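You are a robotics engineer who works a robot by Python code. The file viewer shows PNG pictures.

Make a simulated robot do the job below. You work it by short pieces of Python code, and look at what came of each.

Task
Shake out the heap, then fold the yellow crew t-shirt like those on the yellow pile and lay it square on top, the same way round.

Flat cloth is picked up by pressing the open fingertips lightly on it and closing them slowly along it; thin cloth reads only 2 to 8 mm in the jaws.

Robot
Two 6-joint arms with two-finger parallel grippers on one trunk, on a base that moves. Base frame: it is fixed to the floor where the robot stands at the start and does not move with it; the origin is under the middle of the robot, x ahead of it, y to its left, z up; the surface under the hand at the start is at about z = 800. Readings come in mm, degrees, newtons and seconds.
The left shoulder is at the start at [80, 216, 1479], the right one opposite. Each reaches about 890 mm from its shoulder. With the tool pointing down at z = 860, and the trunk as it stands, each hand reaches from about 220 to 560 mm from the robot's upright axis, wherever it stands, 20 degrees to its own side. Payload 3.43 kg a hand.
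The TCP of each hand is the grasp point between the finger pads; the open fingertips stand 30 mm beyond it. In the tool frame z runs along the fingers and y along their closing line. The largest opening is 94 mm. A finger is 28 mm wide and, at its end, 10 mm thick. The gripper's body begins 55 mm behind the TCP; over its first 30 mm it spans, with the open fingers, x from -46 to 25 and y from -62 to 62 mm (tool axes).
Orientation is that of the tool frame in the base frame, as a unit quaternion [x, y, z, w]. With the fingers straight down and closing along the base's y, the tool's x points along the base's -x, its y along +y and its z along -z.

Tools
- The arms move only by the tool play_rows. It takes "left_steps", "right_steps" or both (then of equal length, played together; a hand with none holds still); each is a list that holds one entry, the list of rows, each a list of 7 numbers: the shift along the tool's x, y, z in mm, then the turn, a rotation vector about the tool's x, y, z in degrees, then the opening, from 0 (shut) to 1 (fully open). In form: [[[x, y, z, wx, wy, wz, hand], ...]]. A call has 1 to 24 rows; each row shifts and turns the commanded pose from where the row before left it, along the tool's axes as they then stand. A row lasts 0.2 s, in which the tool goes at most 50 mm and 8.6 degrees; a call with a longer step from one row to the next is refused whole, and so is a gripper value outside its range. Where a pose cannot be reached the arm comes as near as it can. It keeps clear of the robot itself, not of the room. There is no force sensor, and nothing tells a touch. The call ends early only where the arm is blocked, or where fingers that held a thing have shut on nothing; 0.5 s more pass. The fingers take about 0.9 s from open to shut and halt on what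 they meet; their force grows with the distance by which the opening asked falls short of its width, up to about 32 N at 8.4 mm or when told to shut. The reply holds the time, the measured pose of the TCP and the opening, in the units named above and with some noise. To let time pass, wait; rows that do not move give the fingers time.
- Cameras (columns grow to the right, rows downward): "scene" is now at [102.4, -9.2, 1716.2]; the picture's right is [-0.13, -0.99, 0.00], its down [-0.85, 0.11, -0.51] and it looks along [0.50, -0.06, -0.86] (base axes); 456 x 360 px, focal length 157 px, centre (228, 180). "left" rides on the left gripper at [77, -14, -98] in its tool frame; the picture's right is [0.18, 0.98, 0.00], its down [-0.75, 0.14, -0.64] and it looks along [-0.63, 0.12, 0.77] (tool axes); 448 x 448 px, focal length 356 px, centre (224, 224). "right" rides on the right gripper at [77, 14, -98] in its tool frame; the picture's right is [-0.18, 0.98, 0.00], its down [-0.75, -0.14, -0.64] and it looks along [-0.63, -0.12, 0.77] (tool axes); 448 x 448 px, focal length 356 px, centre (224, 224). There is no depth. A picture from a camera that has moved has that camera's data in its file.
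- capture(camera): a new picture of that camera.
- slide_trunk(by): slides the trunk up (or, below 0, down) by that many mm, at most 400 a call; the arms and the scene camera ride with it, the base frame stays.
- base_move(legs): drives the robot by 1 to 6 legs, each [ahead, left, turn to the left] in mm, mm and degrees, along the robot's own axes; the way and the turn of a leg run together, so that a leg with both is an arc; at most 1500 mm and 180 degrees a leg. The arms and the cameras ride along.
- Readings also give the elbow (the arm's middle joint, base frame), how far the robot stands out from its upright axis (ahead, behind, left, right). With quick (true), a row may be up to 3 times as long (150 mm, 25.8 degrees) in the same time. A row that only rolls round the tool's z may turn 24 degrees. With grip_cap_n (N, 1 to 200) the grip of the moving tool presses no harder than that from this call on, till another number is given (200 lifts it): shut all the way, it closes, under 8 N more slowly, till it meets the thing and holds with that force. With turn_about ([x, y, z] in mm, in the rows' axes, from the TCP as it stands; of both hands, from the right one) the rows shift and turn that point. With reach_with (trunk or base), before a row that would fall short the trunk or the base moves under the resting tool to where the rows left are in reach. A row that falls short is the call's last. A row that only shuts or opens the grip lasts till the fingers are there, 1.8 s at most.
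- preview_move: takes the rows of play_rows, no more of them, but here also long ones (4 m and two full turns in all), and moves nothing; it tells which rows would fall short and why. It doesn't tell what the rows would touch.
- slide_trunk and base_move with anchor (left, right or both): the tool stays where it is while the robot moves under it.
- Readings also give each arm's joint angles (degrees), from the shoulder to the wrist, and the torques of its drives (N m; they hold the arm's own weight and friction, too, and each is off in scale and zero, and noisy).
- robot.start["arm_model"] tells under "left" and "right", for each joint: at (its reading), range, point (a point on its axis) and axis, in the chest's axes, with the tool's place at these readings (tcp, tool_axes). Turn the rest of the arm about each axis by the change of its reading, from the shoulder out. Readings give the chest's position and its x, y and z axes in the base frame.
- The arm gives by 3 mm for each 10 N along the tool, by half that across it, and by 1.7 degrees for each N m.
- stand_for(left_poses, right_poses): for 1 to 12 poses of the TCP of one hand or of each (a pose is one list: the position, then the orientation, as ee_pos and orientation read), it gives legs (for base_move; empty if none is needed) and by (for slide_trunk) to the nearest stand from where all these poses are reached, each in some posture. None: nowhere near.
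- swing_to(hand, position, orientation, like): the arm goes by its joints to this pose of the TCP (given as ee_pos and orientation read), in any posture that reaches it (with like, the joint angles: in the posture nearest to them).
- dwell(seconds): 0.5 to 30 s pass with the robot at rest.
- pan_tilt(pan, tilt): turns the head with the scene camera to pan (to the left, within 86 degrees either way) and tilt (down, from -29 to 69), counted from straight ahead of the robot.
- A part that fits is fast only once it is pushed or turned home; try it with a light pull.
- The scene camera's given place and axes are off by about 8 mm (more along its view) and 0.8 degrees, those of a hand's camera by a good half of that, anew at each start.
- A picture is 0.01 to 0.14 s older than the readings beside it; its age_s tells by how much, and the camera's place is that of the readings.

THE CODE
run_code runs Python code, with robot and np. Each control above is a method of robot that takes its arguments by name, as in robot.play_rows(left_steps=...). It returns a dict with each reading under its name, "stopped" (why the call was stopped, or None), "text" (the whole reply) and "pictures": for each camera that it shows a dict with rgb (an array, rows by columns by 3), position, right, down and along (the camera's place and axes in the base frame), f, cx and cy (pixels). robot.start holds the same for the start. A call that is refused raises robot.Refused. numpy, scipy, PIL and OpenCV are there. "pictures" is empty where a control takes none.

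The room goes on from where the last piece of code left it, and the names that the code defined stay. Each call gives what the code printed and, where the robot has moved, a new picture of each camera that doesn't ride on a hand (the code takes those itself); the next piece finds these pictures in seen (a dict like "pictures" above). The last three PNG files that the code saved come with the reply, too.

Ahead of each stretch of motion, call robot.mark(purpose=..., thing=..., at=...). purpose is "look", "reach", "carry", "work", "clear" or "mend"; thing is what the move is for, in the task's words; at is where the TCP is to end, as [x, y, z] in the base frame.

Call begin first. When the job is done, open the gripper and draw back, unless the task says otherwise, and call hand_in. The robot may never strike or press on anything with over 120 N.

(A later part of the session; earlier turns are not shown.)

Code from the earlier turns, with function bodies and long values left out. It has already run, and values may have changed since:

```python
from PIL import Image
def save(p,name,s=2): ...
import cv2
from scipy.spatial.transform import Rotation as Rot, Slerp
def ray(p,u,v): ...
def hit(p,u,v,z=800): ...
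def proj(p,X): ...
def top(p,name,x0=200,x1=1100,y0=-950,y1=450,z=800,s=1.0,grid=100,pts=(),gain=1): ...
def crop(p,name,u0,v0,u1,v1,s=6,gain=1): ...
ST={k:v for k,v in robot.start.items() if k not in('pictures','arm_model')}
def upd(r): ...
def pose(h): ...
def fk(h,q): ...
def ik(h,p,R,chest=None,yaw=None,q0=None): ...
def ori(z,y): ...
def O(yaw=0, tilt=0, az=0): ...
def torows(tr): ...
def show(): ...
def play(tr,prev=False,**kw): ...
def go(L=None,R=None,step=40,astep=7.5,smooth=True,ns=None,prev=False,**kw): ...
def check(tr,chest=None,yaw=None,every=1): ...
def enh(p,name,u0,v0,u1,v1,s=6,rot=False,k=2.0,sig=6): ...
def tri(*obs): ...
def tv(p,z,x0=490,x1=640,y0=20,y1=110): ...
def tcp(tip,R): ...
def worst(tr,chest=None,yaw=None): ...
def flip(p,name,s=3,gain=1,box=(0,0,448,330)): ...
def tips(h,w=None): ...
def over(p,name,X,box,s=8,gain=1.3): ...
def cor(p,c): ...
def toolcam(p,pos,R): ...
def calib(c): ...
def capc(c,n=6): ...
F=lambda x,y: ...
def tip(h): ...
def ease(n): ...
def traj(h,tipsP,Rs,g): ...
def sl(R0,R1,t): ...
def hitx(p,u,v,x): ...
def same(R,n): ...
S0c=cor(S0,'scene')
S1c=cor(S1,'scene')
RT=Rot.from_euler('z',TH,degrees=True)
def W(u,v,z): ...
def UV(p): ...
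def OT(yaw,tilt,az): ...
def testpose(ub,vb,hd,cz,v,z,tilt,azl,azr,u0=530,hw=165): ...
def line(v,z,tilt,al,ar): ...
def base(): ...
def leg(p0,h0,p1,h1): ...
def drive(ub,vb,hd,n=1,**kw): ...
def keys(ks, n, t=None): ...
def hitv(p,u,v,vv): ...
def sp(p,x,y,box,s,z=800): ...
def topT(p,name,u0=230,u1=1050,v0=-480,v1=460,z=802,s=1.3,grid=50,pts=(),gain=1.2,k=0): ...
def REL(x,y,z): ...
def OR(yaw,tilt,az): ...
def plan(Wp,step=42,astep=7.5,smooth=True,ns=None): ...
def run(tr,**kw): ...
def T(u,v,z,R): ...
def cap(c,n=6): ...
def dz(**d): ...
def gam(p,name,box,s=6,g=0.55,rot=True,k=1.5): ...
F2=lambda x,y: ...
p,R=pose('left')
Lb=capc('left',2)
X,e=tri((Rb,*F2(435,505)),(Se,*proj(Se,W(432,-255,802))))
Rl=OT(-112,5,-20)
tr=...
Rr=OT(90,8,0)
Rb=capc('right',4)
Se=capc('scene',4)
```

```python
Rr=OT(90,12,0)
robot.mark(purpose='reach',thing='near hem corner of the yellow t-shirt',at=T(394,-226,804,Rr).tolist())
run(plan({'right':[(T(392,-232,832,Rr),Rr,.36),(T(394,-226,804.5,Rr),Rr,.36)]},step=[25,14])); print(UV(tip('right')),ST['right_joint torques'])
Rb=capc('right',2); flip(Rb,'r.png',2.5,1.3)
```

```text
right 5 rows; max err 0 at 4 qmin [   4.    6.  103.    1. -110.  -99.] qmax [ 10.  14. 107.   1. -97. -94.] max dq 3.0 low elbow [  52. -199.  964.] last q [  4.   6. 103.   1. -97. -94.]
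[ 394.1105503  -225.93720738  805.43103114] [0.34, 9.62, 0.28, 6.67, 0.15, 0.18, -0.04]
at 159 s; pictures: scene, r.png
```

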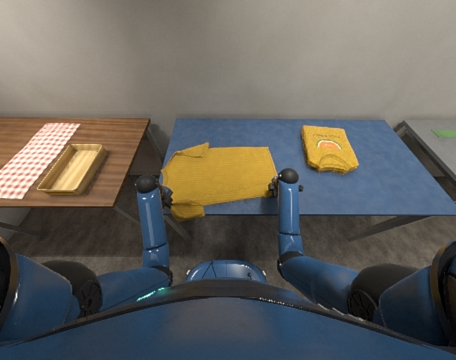

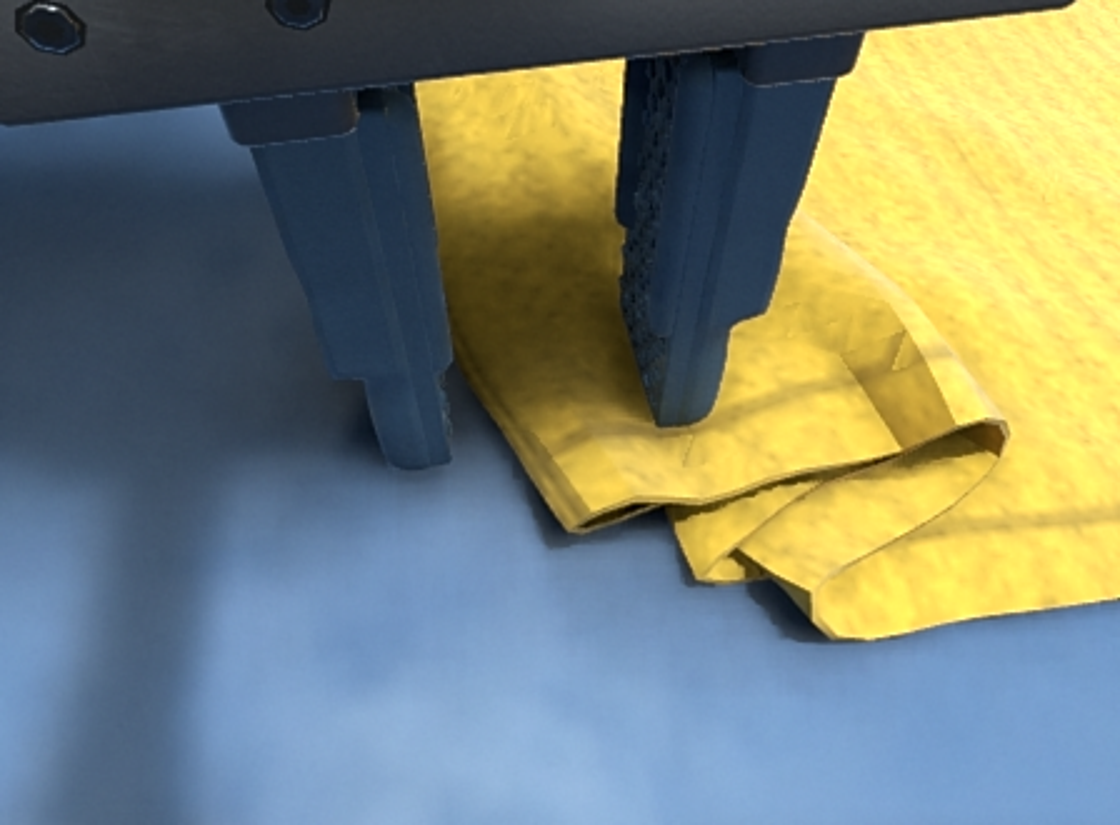

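```python
robot.mark(purpose='work',thing='near side of the yellow t-shirt (spread it)',at=T(308,-232,822,Rr).tolist())
p,R=pose('right')
go(R=[(p-[0,0,1.5],None,None),(p-[0,0,4.5],None,0.0),(None,None,0.0)],ns=[1,5,1]); print(ST['right_gripper_width'],UV(tip('right')))
Rl=OT(-118,14,-10); Rr=OT(90,18,0)
tr=plan({'left':[(T(285,300,832,OT(-114,8,-15)),OT(-114,8,-15),0),(T(218,303,822,Rl),Rl,0)],'right':[(T(375,-228,824,Rr),Rr,0),(T(310,-232,818,Rr),Rr,0)]},step=22)
run(tr); show()
Rb=capc('right',2); flip(Rb,'r.png',2.5,1.3); Lb=capc('left',2); flip(Lb,'l.png',2.5,1.3); Se=capc('scene',6); topT(Se,'t.png',u0=100,k=2);
```

```text
2.4 [ 394.2839344  -226.04928657  802.24834896]
left 5 rows; max err 0 at 4 qmin [  12.  -20.  117.    3. -112. -137.] qmax [  21.   -1.  132.    7.  -99. -123.] max dq 4.0 low elbow [-71. 226. 956.] last q [  21.  -20.  132.    7.  -99. -137.]
right 5 rows; max err 0 at 2 qmin [  4. -10. 103.   1. -97. -97.] qmax [  7.   6. 122.   2. -94. -94.] max dq 6.0 low elbow [ -14. -200.  956.] last q [  7. -10. 122.   2. -94. -97.]
left [183.4 321.  851.4] z [ 0.24 -0.02 -0.97] y [ 0.89 -0.39  0.23] w 2.7 q [21.2, -20.5, 0.0, 132.2, 7.2, -99.5, -137.0] elb [-143.0, 189.0, 968.0]
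right [ 319.4 -205.5  844.6] z [ 0.31  0.03 -0.95] y [-0.95 -0.08 -0.31] w 2.4 q [7.1, -10.4, 0.0, 122.1, 2.1, -94.0, -96.7] elb [-51.0, -199.0, 957.0]
t 164.2 base [-117.3, 6.5, 5.0] chest [-121.1, 7.9, 1320.1] out [450.0, 400.0, 390.0, 360.0]
at 165 s; pictures: scene, r.png, l.png, t.png
```

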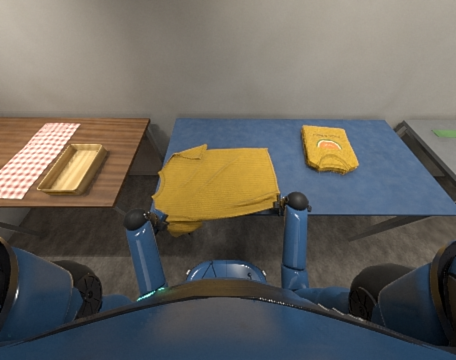

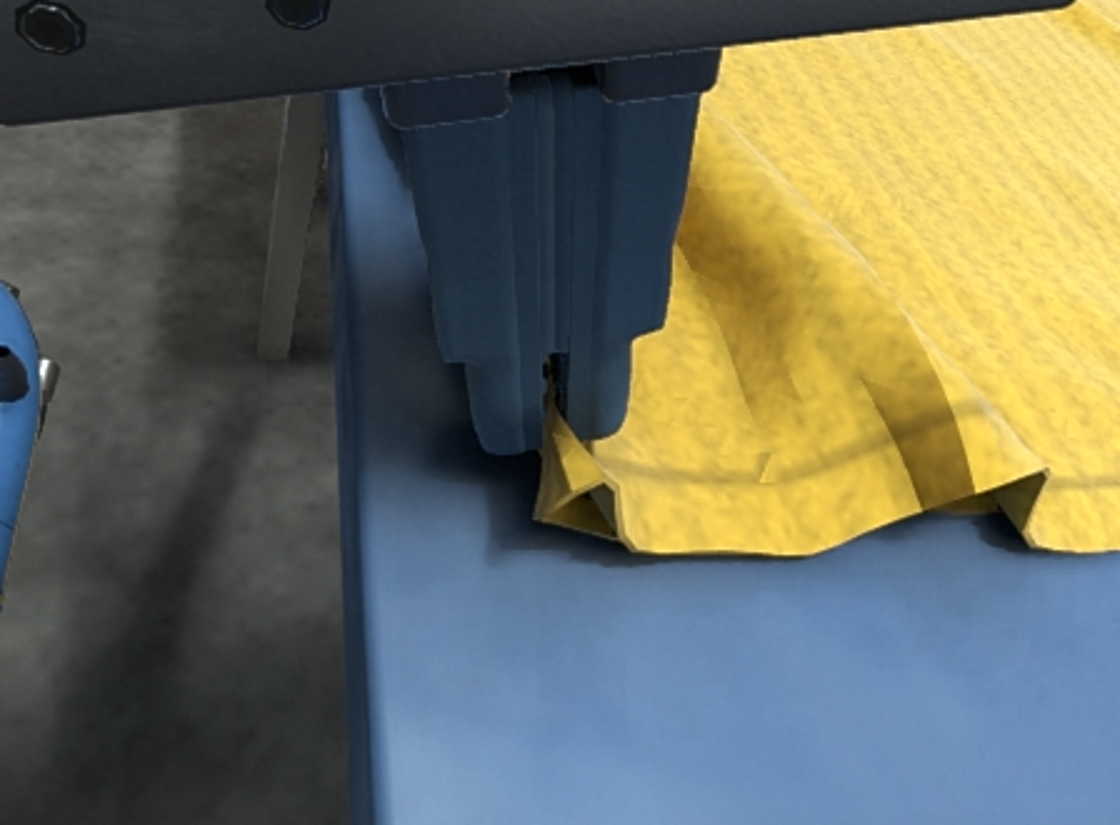

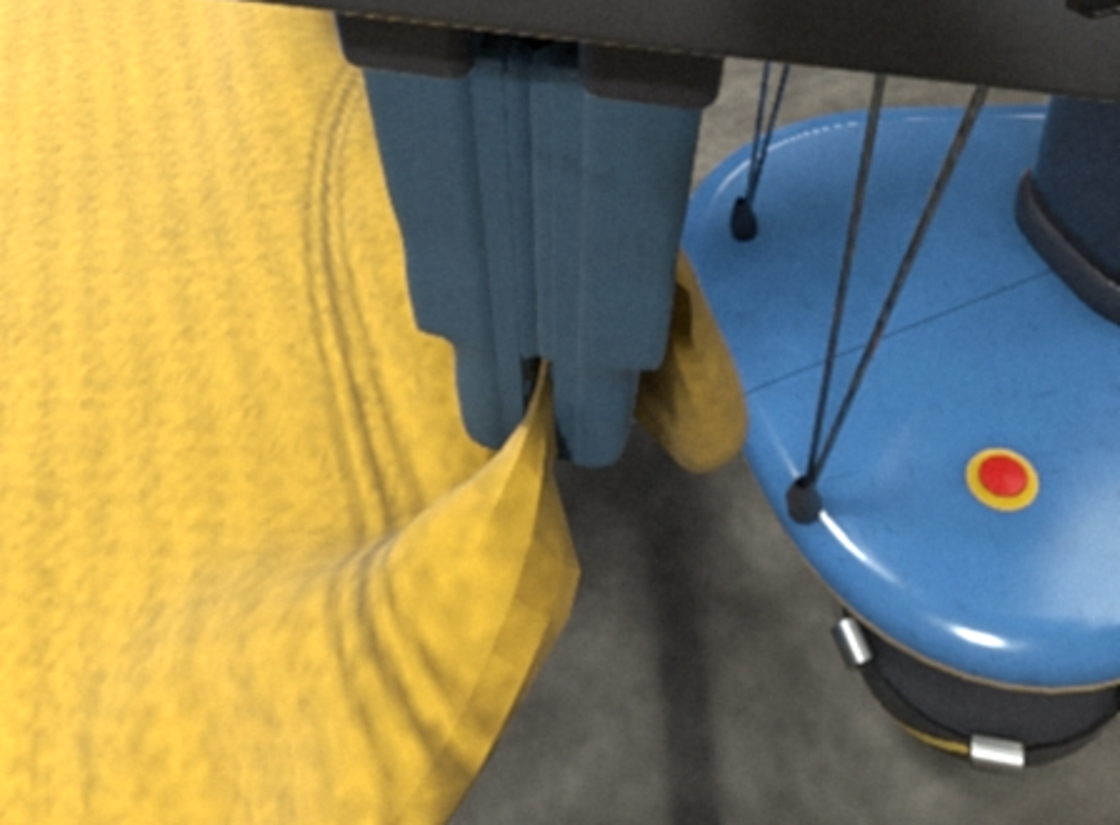

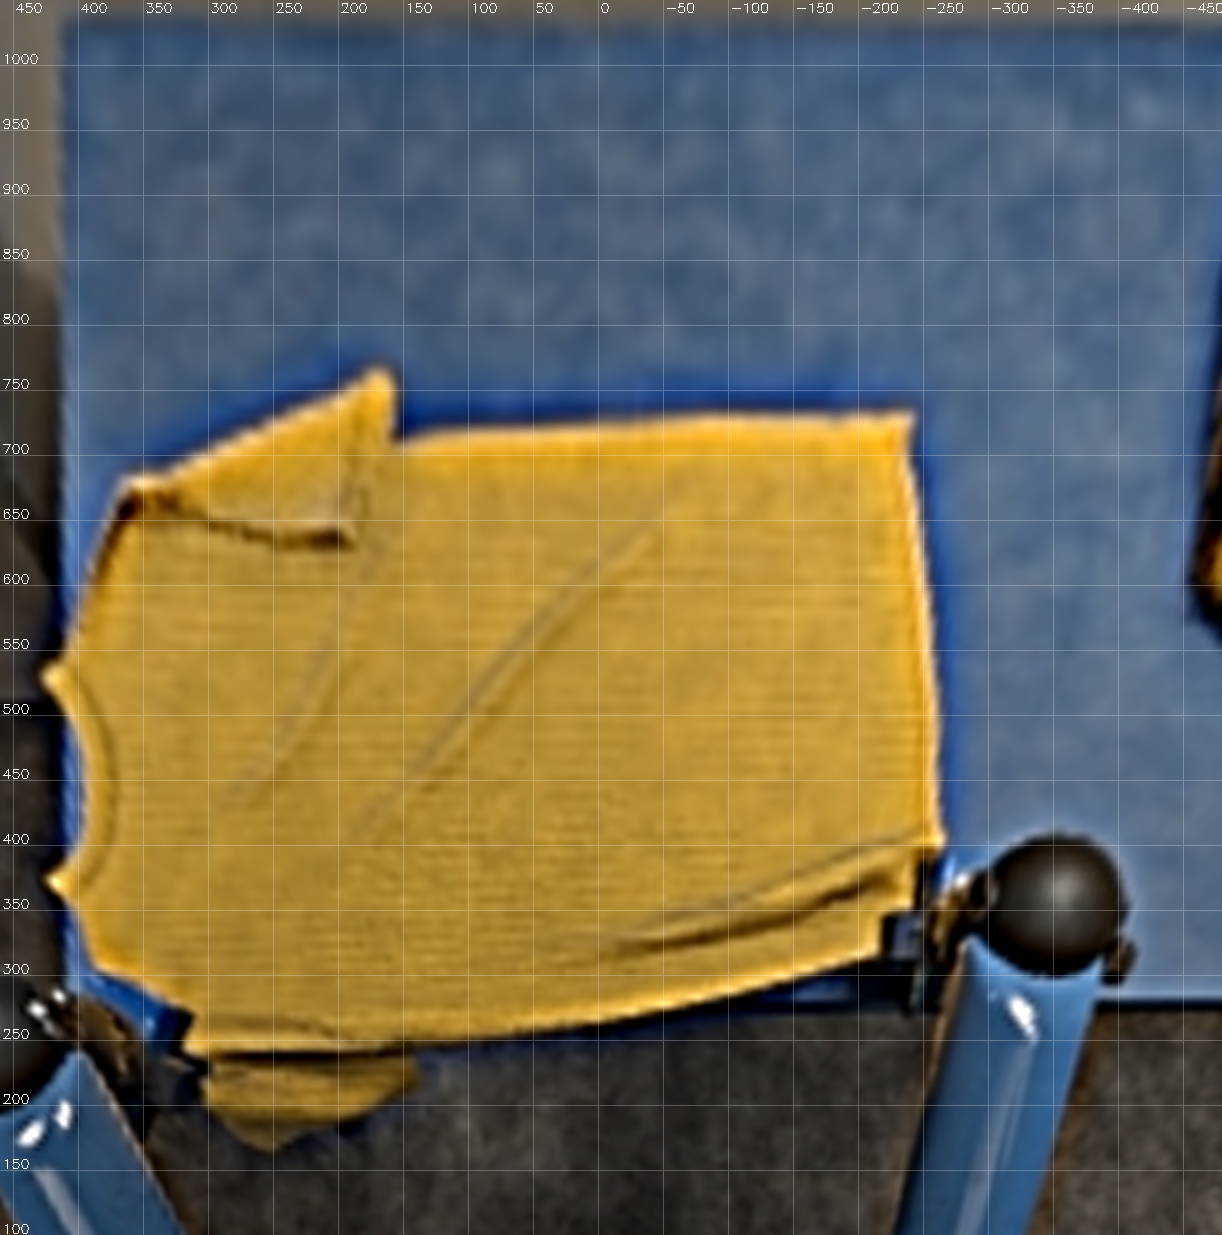

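```python
Se=capc('scene',16)
def pv(p,z): 
    return topT(p,None,700,930,-760,-450,z,1,0,gain=1).astype(np.float32)
for a,b,nm in((S0c,Se,'S0-Se'),(S1c,Se,'S1-Se'),(S0c,S1c,'S0-S1')):
    res=[]
    for z in range(800,901,10):
        A=pv(a,z)[20:170,40:270]; B=pv(b,z)[20:170,40:270]
        A=A-cv2.GaussianBlur(A,(0,0),15); B=B-cv2.GaussianBlur(B,(0,0),15); res.append((z,round(float(np.corrcoef(A.ravel(),B.ravel())[0,1]),2)))
    print(nm,res)
ims=[topT(p,None,470,950,-800,-400,845,1.6,50,gain=1.0) for p in(Se,S1c)]
Image.fromarray(np.hstack(ims)).save('t.png')
crop(Se,'s.png',295,118,367,182,15)
```

```text
S0-Se [(800, 0.14), (810, 0.26), (820, 0.48), (830, 0.8), (840, 0.94), (850, 0.89), (860, 0.65), (870, 0.32), (880, 0.01), (890, -0.13), (900, -0.11)]
S1-Se [(800, 0.57), (810, 0.68), (820, 0.8), (830, 0.89), (840, 0.94), (850, 0.91), (860, 0.79), (870, 0.64), (880, 0.46), (890, 0.33), (900, 0.26)]
S0-S1 [(800, 0.62), (810, 0.72), (820, 0.79), (830, 0.89), (840, 0.93), (850, 0.95), (860, 0.93), (870, 0.86), (880, 0.75), (890, 0.61), (900, 0.5)]
at 165 s; pictures: t.png, s.png
```

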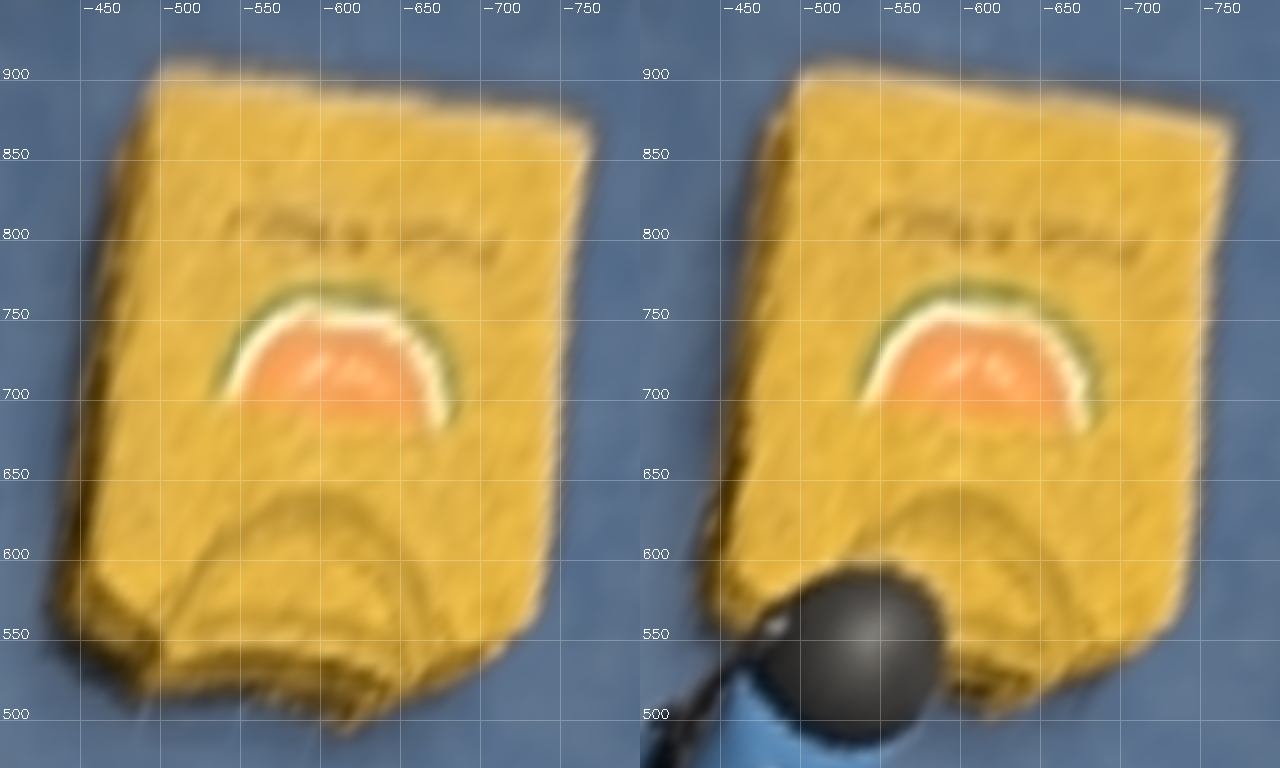

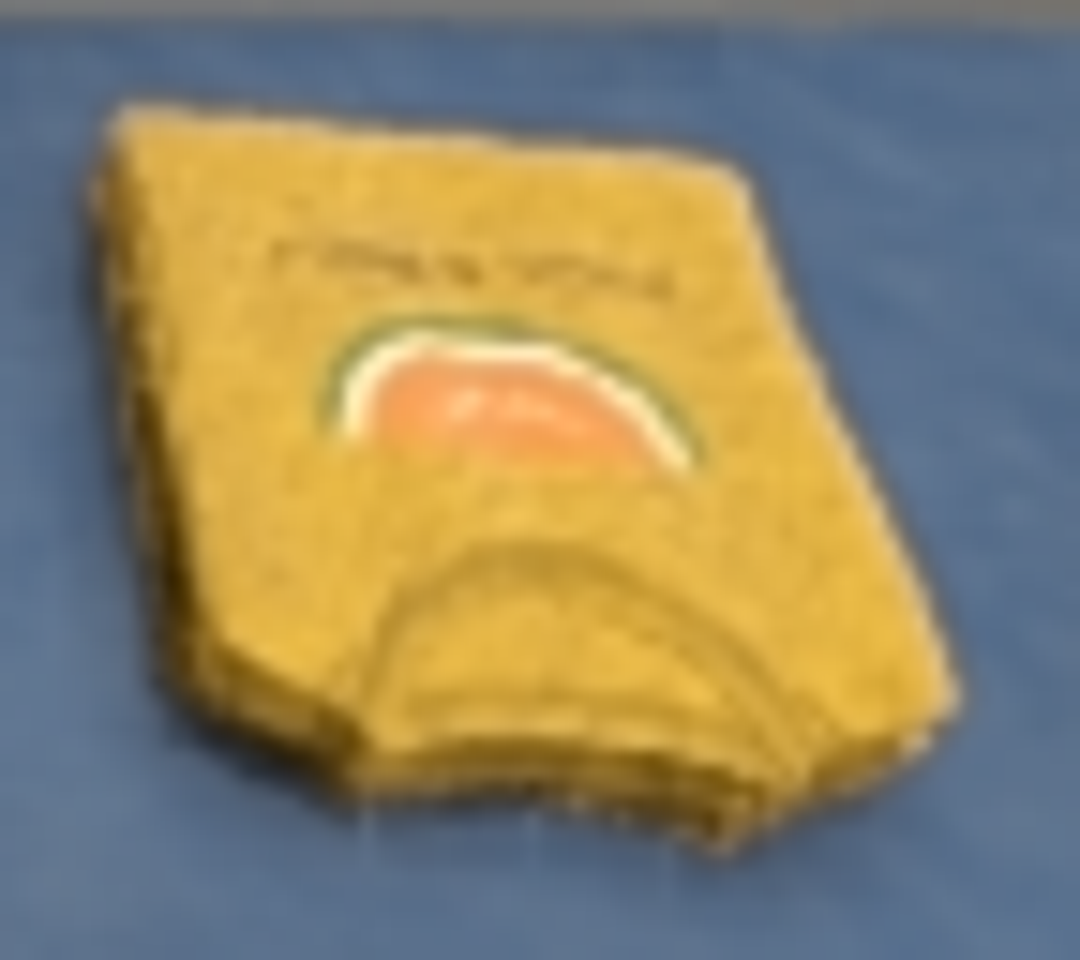

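```python
print('near shoulder pt',UV(hit(Lb,*F2(477,775),812)).round(0),UV(hit(Lb,*F2(477,775),820)).round(0))
robot.mark(purpose='work',thing='near side of the yellow t-shirt (spread it)',at=T(272,-238,814,Rr).tolist())
run(plan({'left':[(T(220,297,816,Rl),Rl,0)],'right':[(T(272,-238,814,Rr),Rr,0)]},step=15)); show()
Rb=capc('right',2); flip(Rb,'r.png',2.5,1.3); Se=capc('scene',12); topT(Se,'t.png',u0=130,u1=830,v0=-330,v1=470,s=1.7,k=2);
```

```text
near shoulder pt [246. 351. 812.] [244. 353. 820.]
left 3 rows; max err 0 at 2 qmin [  20.  -21.  131.    7. -100. -137.] qmax [  21.  -20.  132.    7.  -98. -136.] max dq 0.0 low elbow [-143.  189.  968.] last q [  20.  -21.  131.    7.  -98. -136.]
right 3 rows; max err 0 at 3 qmin [  7. -17. 122.   2. -94. -99.] qmax [ 10. -10. 127.   3. -92. -97.] max dq 2.0 low elbow [ -52. -199.  957.] last q [ 10. -17. 127.   3. -92. -99.]
left [186.6 316.5 844.9] z [ 0.24 -0.03 -0.97] y [ 0.89 -0.39  0.23] w 2.7 q [20.2, -20.6, 0.0, 131.0, 7.4, -98.4, -136.4] elb [-144.0, 190.0, 968.0]
right [ 282.1 -213.6  843. ] z [ 0.31  0.03 -0.95] y [-0.95 -0.08 -0.31] w 2.4 q [9.4, -16.6, 0.0, 127.0, 2.8, -92.8, -98.9] elb [-90.0, -195.0, 962.0]
t 166.4 base [-117.3, 6.5, 5.0] chest [-120.7, 8.1, 1320.1] out [410.0, 400.0, 390.0, 360.0]
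at 167 s; pictures: scene, r.png, t.png
```

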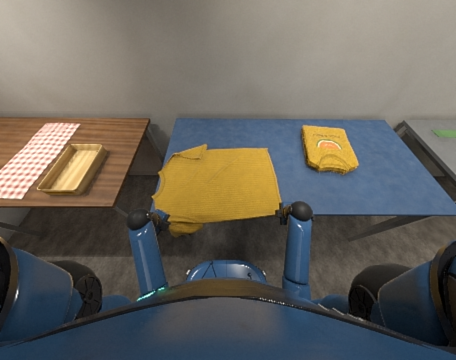

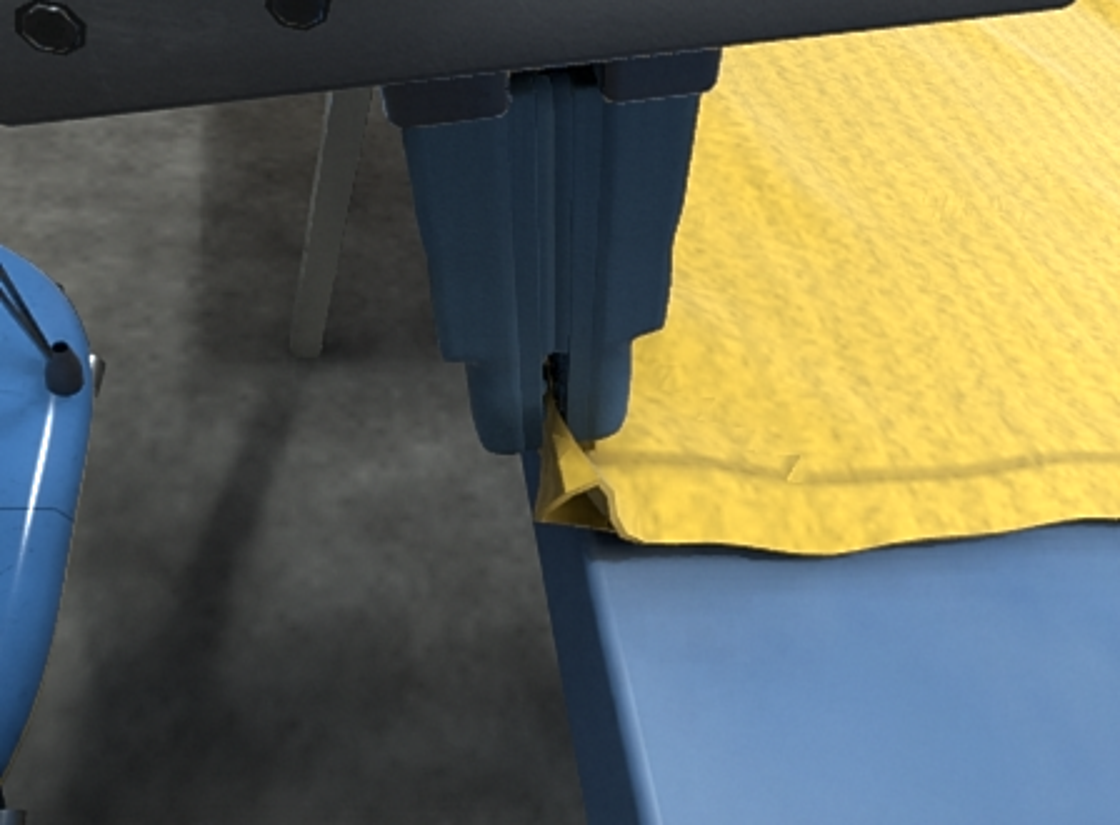

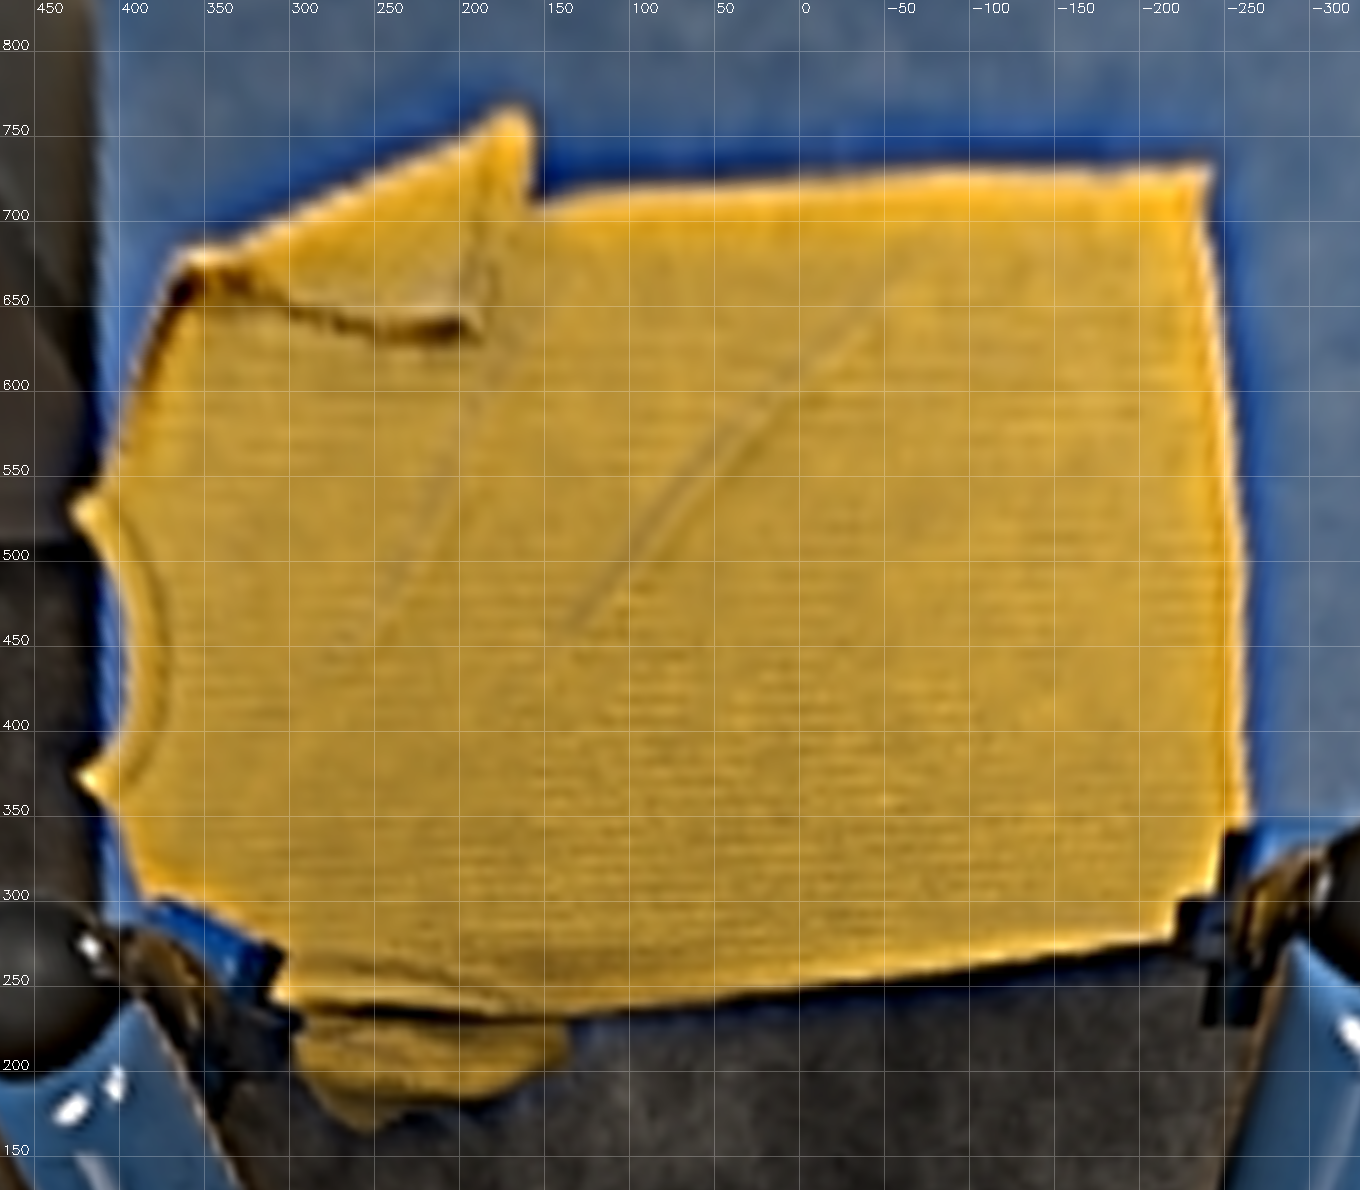

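```python
def arc(h,end,hgt,yaw1,tilt1,tmid,n,yaw0,tilt0,az=0):
    s=UV(tip(h)); end=np.array(end,float); t=np.linspace(0,1,n+1); th=np.pi*t
    f=(1-np.cos(th))/2*0.75+0.25*t
    P=s+np.outer(f,end-s); P[:,2]+=hgt*np.sin(th)
    Rs=Rot.concatenate([pose(h)[1]]+[OT(yaw0+(yaw1-yaw0)*a,tilt0+(tilt1-tilt0)*a+tmid*np.sin(np.pi*a),az) for a in t[1:]])
    return traj(h,RT.apply(P),Rs,0)
n=12
tr={'left':arc('left',(414,308,812),78,-66,0,13,n,-118,14,-5),'right':arc('right',(426,-229,811),60,90,0,6,n,90,18)}
robot.mark(purpose='work',thing='near side of the yellow t-shirt (fold it in)',at=tr['right'][0][-1].tolist())
run(tr); show()
Rb=capc('right',2); flip(Rb,'r.png',2.5,1.3); Lb=capc('left',2); flip(Lb,'l.png',2.5,1.3); Se=capc('scene',8); topT(Se,'t.png',u0=180,u1=830,v0=-330,v1=470,s=1.7,k=2);
```

```text
left 12 rows; max err 0 at 11 qmin [   9.  -21.   90.   -0. -109. -136.] qmax [ 20.  18. 137.   8. -98. -75.] max dq 8.0 low elbow [-52. 233. 956.] last q [   9.   18.   90.   -0. -108.  -75.]
right 12 rows; max err 0 at 12 qmin [   4.  -17.   88.    0. -109.  -99.] qmax [ 10.  19. 129.   3. -93. -94.] max dq 6.0 low elbow [ -26. -199.  956.] last q [   4.   19.   88.    0. -107.  -94.]
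left [385.5 342.1 842.5] z [ 0.    0.01 -1.  ] y [0.87 0.49 0.01] w 2.9 q [9.0, 17.5, 0.0, 90.4, -0.4, -107.5, -74.9] elb [80.0, 265.0, 986.0]
right [ 444.3 -191.   841.1] z [ 0. -0. -1.] y [-1.   -0.09 -0.  ] w 2.4 q [3.9, 18.7, 0.0, 88.4, -0.1, -106.8, -94.1] elb [129.0, -197.0, 989.0]
t 170.1 base [-117.2, 6.5, 5.0] chest [-120.4, 8.1, 1320.2] out [590.0, 400.0, 380.0, 350.0]
at 170 s; pictures: scene, r.png, l.png, t.png
```

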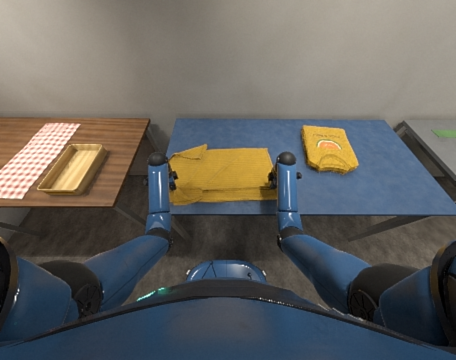

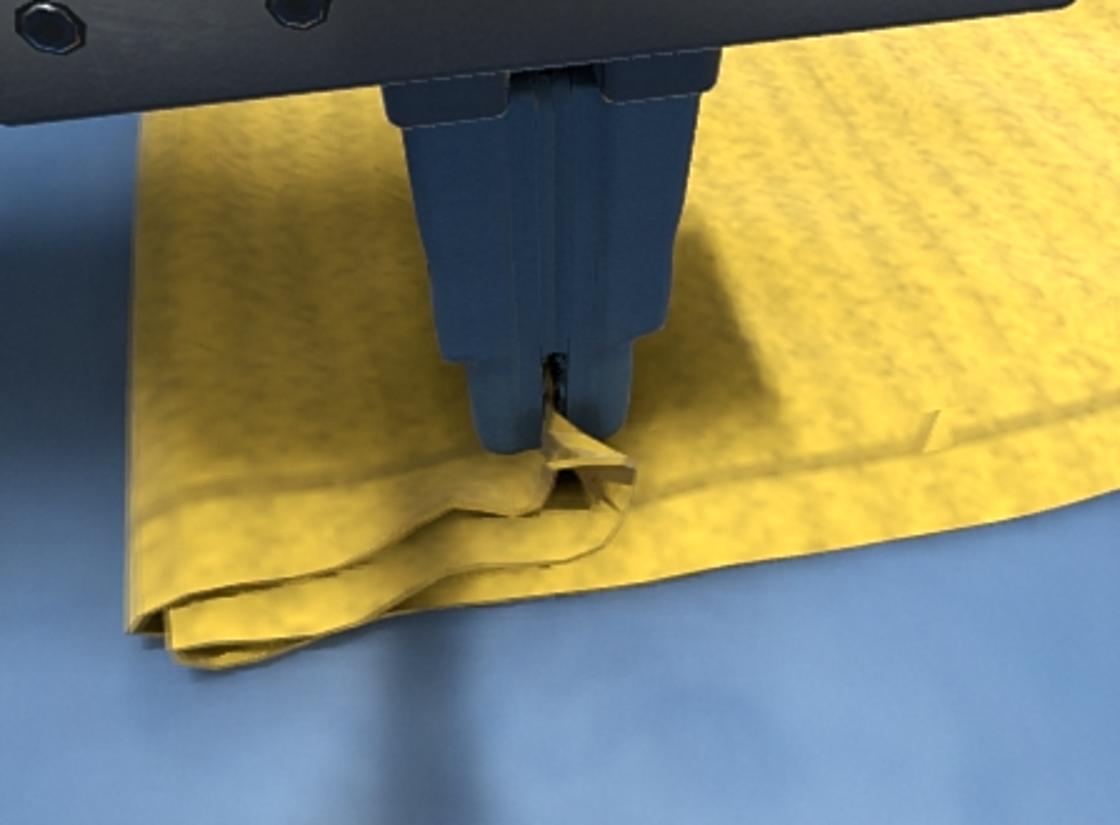

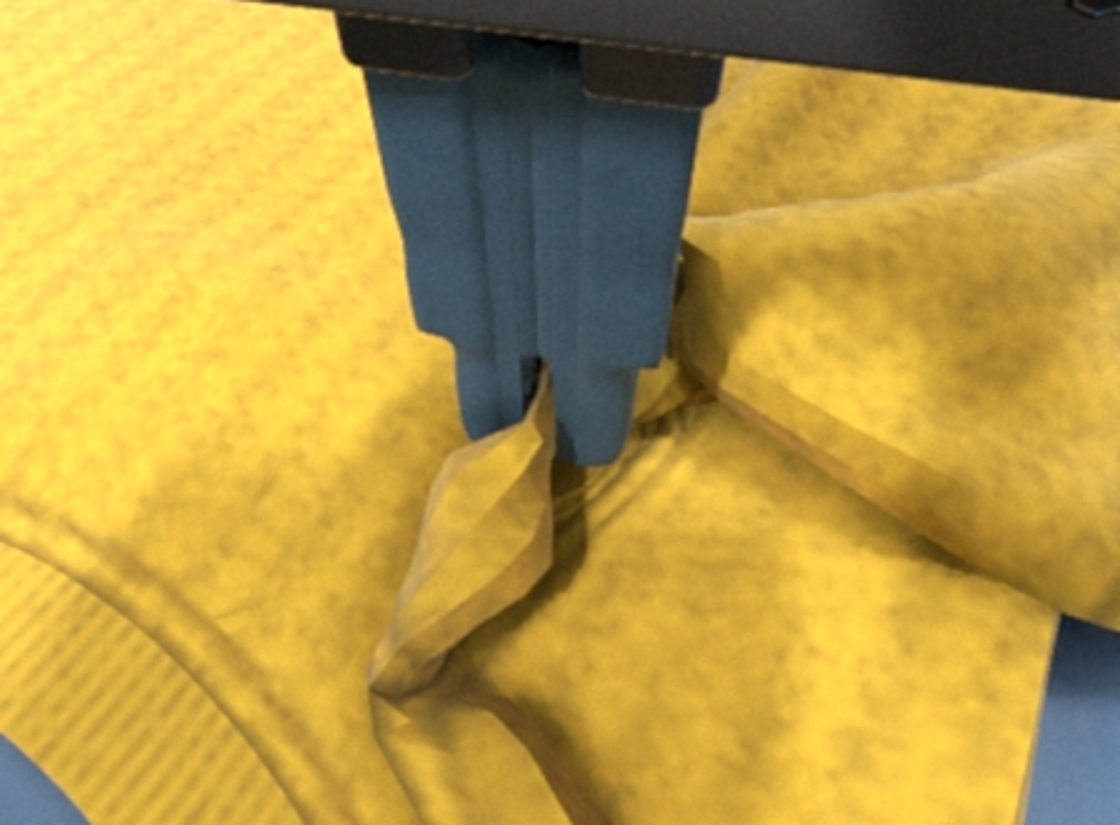

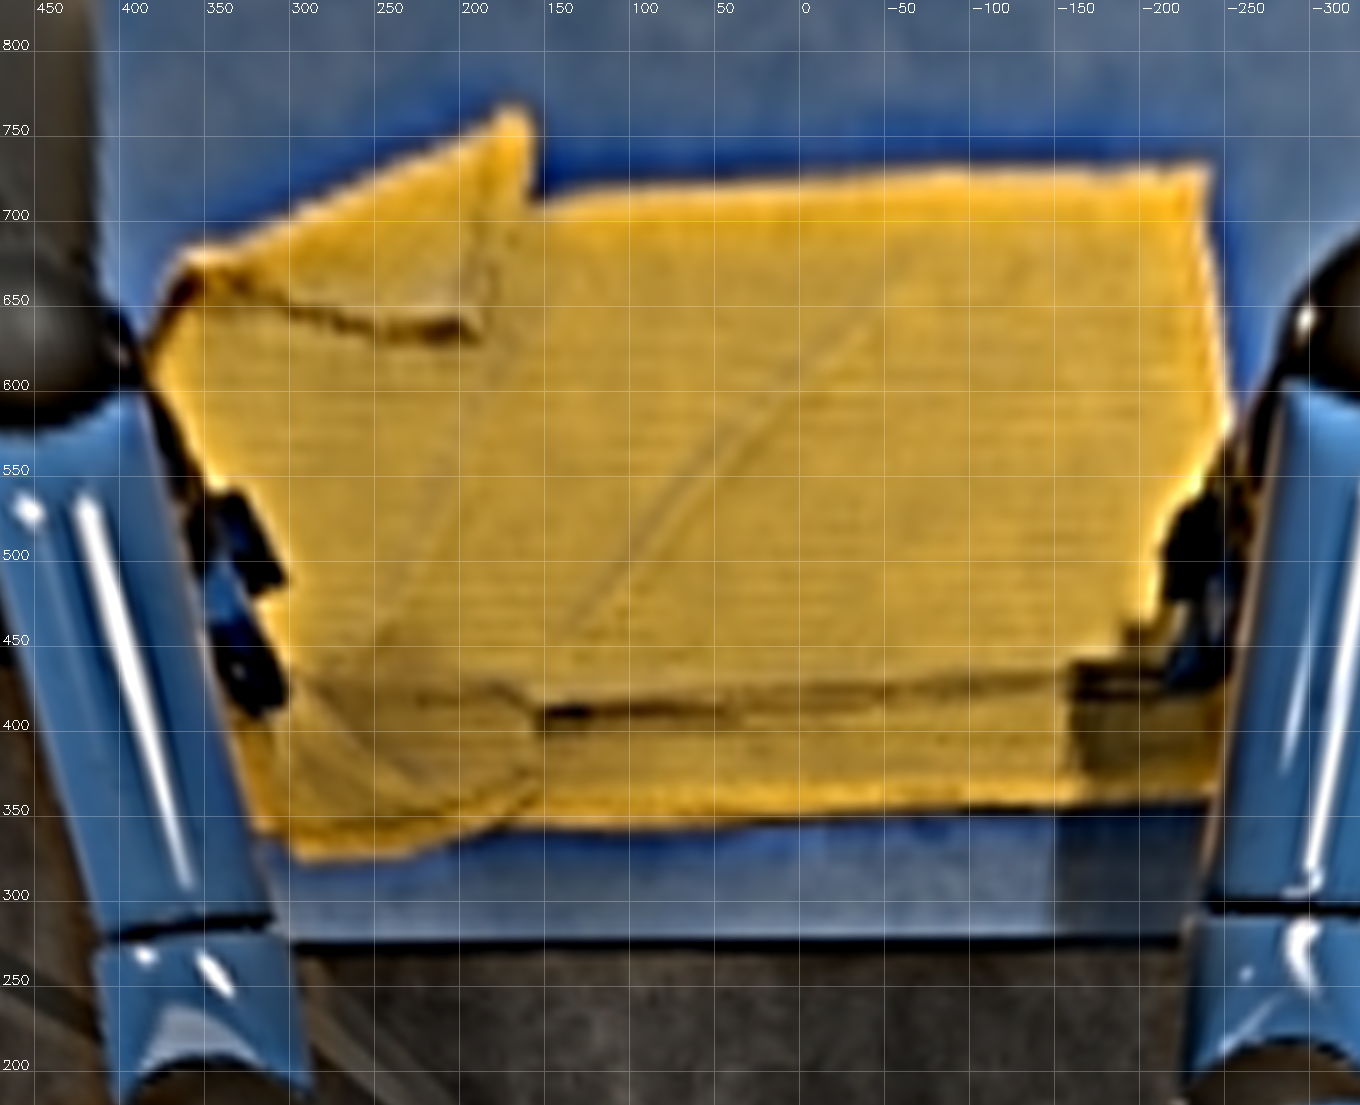

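```python
def axis(v): return 477-0.06*v
for nm,p,uvs in(('L',Lb,[(1058,615),(1020,820),(1119,630),(0,735),(85,820)]),('R',Rb,[(128,630),(133,300),(140,120),(600,585)])):
    for uv in uvs:
        X=UV(hit(p,*F2(*uv),805)); print(nm,X.round(0),'b %.0f'%(X[0]-axis(X[1])))
```

```text
L [333. 293. 805.] b -126
L [330. 322. 805.] b -128
L [325. 290. 805.] b -134
L [445. 390. 805.] b -9
L [427. 390. 805.] b -26
R [ 358. -258.  805.] b -134
R [ 351. -194.  805.] b -137
R [ 346. -141.  805.] b -139
R [ 429. -264.  805.] b -64
at 170 s; pictures: none, as the robot has not moved
```

```python
Rl=pose('left')[1]; Rr=pose('right')[1]
go(L=[(T(402,308,812,Rl),Rl,0)],step=8)
robot.mark(purpose='clear',thing='near side of the yellow t-shirt',at=T(440,-300,900,OT(90,20,0)).tolist())
go(L=[(None,None,.2)],R=[(None,None,.2)])
Rl2=OT(-90,20,0); Rr2=OT(90,20,0)
run(plan({'left':[(T(403,310,850,Rl),Rl,.25),(T(375,345,900,Rl2),Rl2,.6)],'right':[(T(427,-232,850,Rr),Rr,.25),(T(440,-300,900,Rr2),Rr2,.5)]},step=[25,35])); show()
Lb=capc('left',6); flip(Lb,'l.png',2.5,1.2); topT(Lb,'l2.png',280,520,100,420,z=812,s=3.5,gain=1.1,k=1.8); Se=capc('scene',8); topT(Se,'t.png',u0=180,u1=830,v0=-330,v1=470,s=1.7,k=2);
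```

```text
left 6 rows; max err 0 at 4 qmin [   9.    6.   92.   -0. -114. -105.] qmax [  18.   17.  120.    6. -107.  -75.] max dq 8.0 low elbow [  8. 259. 963.] last q [  18.    6.  120.    6. -107. -105.]
right 6 rows; max err 0 at 3 qmin [   4.   14.   88.   -0. -113. -102.] qmax [  14.   20.  109.    5. -104.  -94.] max dq 5.0 low elbow [ 102. -220.  978.] last q [  14.   14.  109.    5. -104. -102.]
left [333.3 375.8 928.5] z [ 0.35  0.03 -0.94] y [0.93 0.08 0.35] w 56.6 q [18.5, 5.6, 0.0, 120.6, 6.6, -106.7, -105.6] elb [7.0, 259.0, 963.0]
right [ 455.  -261.5  927.7] z [ 0.34  0.03 -0.94] y [-0.94 -0.08 -0.34] w 47.4 q [14.4, 14.6, 0.0, 108.5, 5.0, -103.9, -102.4] elb [102.9, -221.0, 979.0]
t 173.5 base [-117.3, 6.5, 5.0] chest [-119.8, 8.2, 1320.1] out [590.0, 400.0, 430.0, 420.0]
at 174 s; pictures: scene, l.png, l2.png, t.png
```

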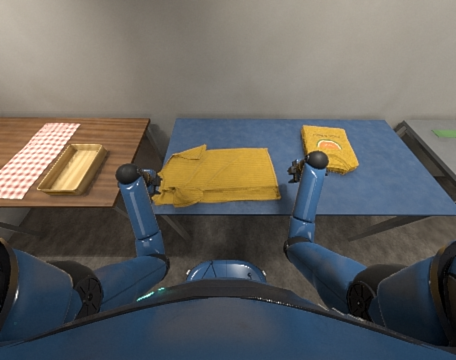

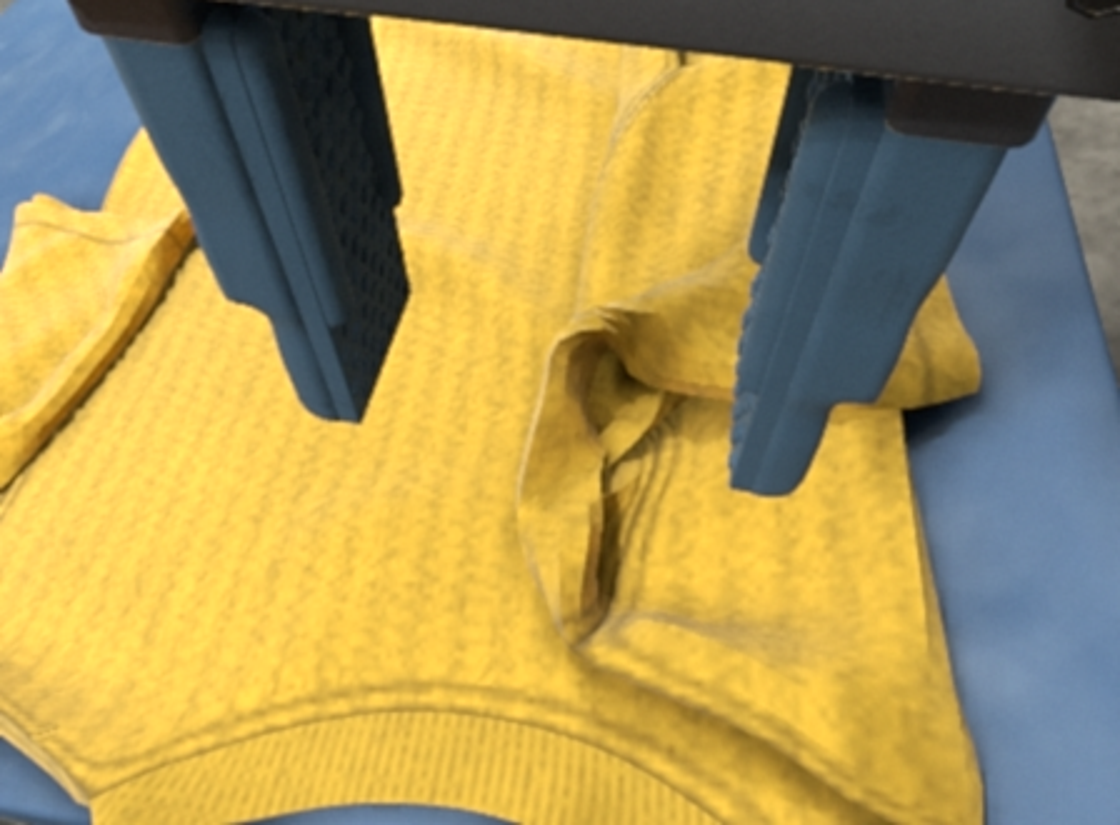

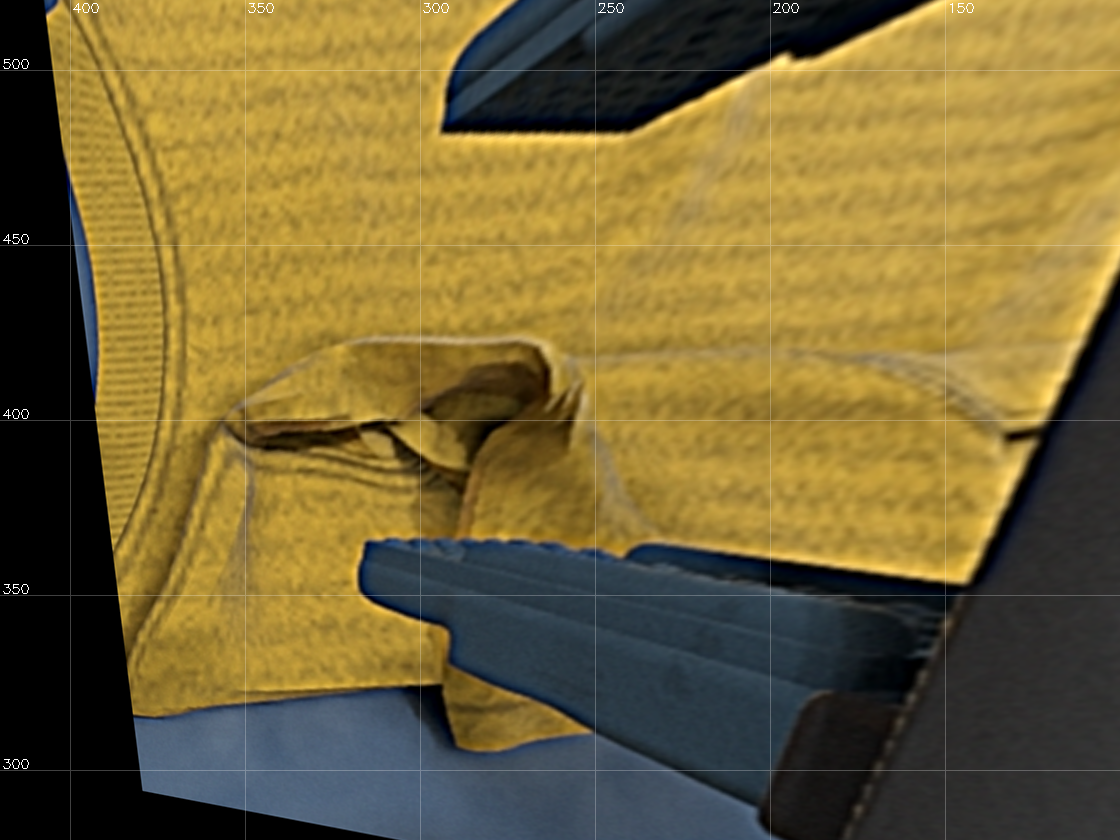

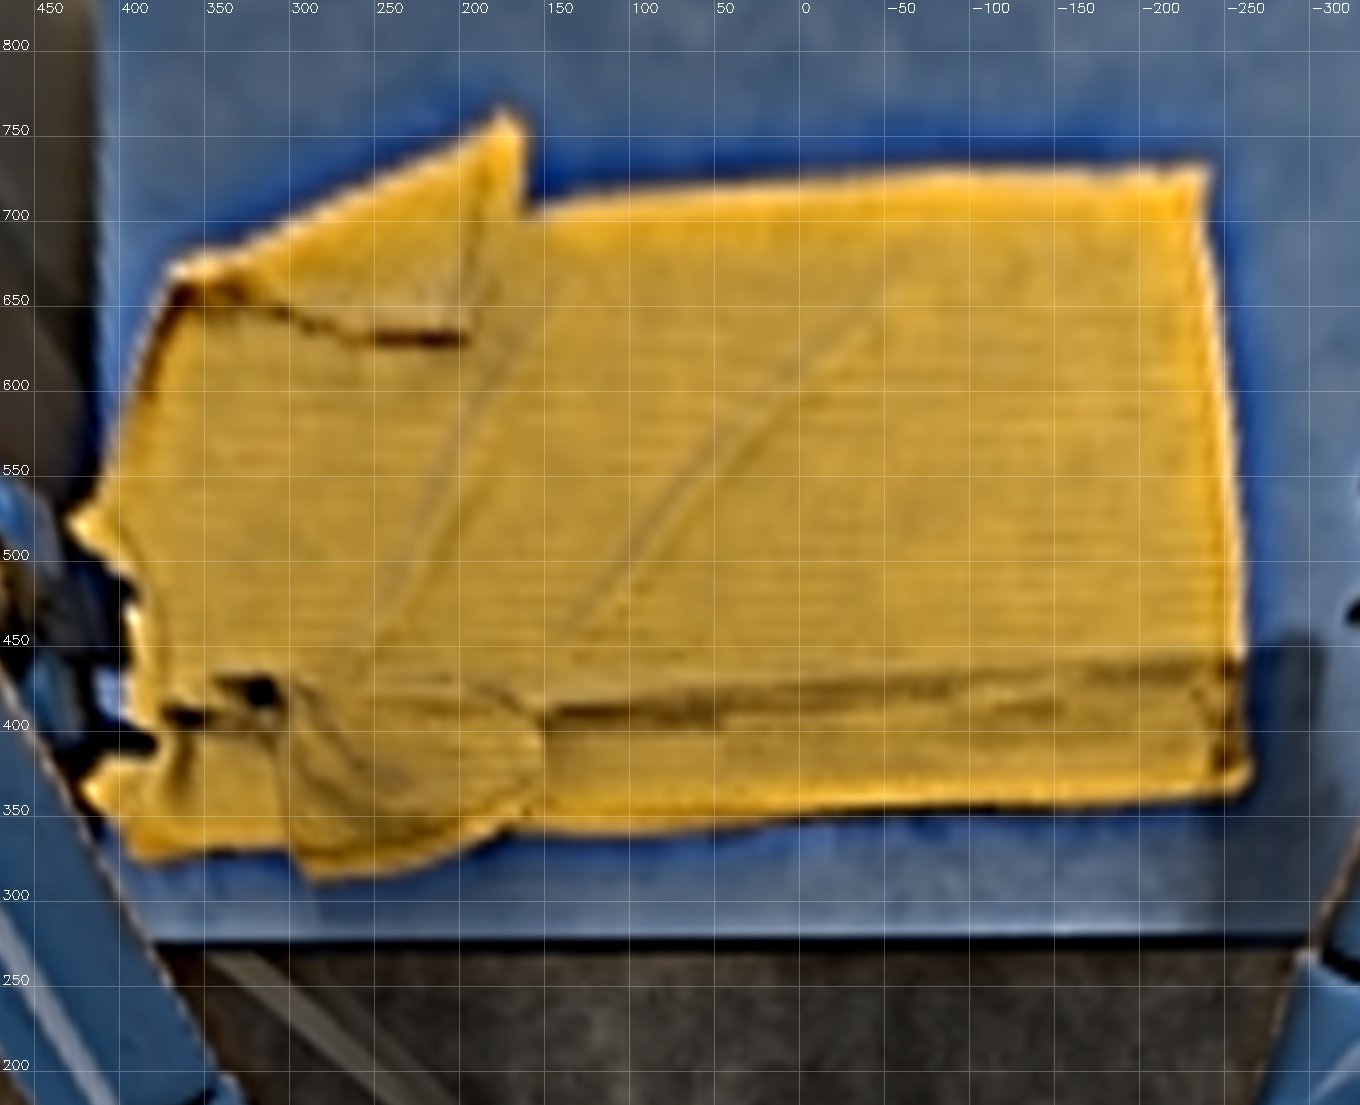

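```python
X,e=tri((Lb,*F2(978,388)),(Se,*proj(Se,W(311,288,802)))); print(UV(X).round(0),e)
Rl=OT(-88,12,0)
robot.mark(purpose='reach',thing='near sleeve of the yellow t-shirt',at=T(312,270,805,Rl).tolist())
run(plan({'left':[(T(312,285,850,Rl),Rl,.38),(T(311,270,805.5,Rl),Rl,.36)]},step=[35,16])); print(UV(tip('left')),ST['left_joint torques'])
Lb=capc('left',2); flip(Lb,'l.png',2.5,1.2)
```

```text
[307. 286. 809.] [0.9, 0.9]
left 6 rows; max err 0 at 1 qmin [   7.   -7.  118.    1. -107. -106.] qmax [ 18.   6. 125.   7. -99. -94.] max dq 4.0 low elbow [-61. 230. 956.] last q [  7.  -7. 118.   1. -99. -94.]
[310.12011566 268.90862707 805.83185278] [0.35, 5.88, 0.4, 7.67, -0.04, 0.24, 0.02]
at 175 s; pictures: scene, l.png
```

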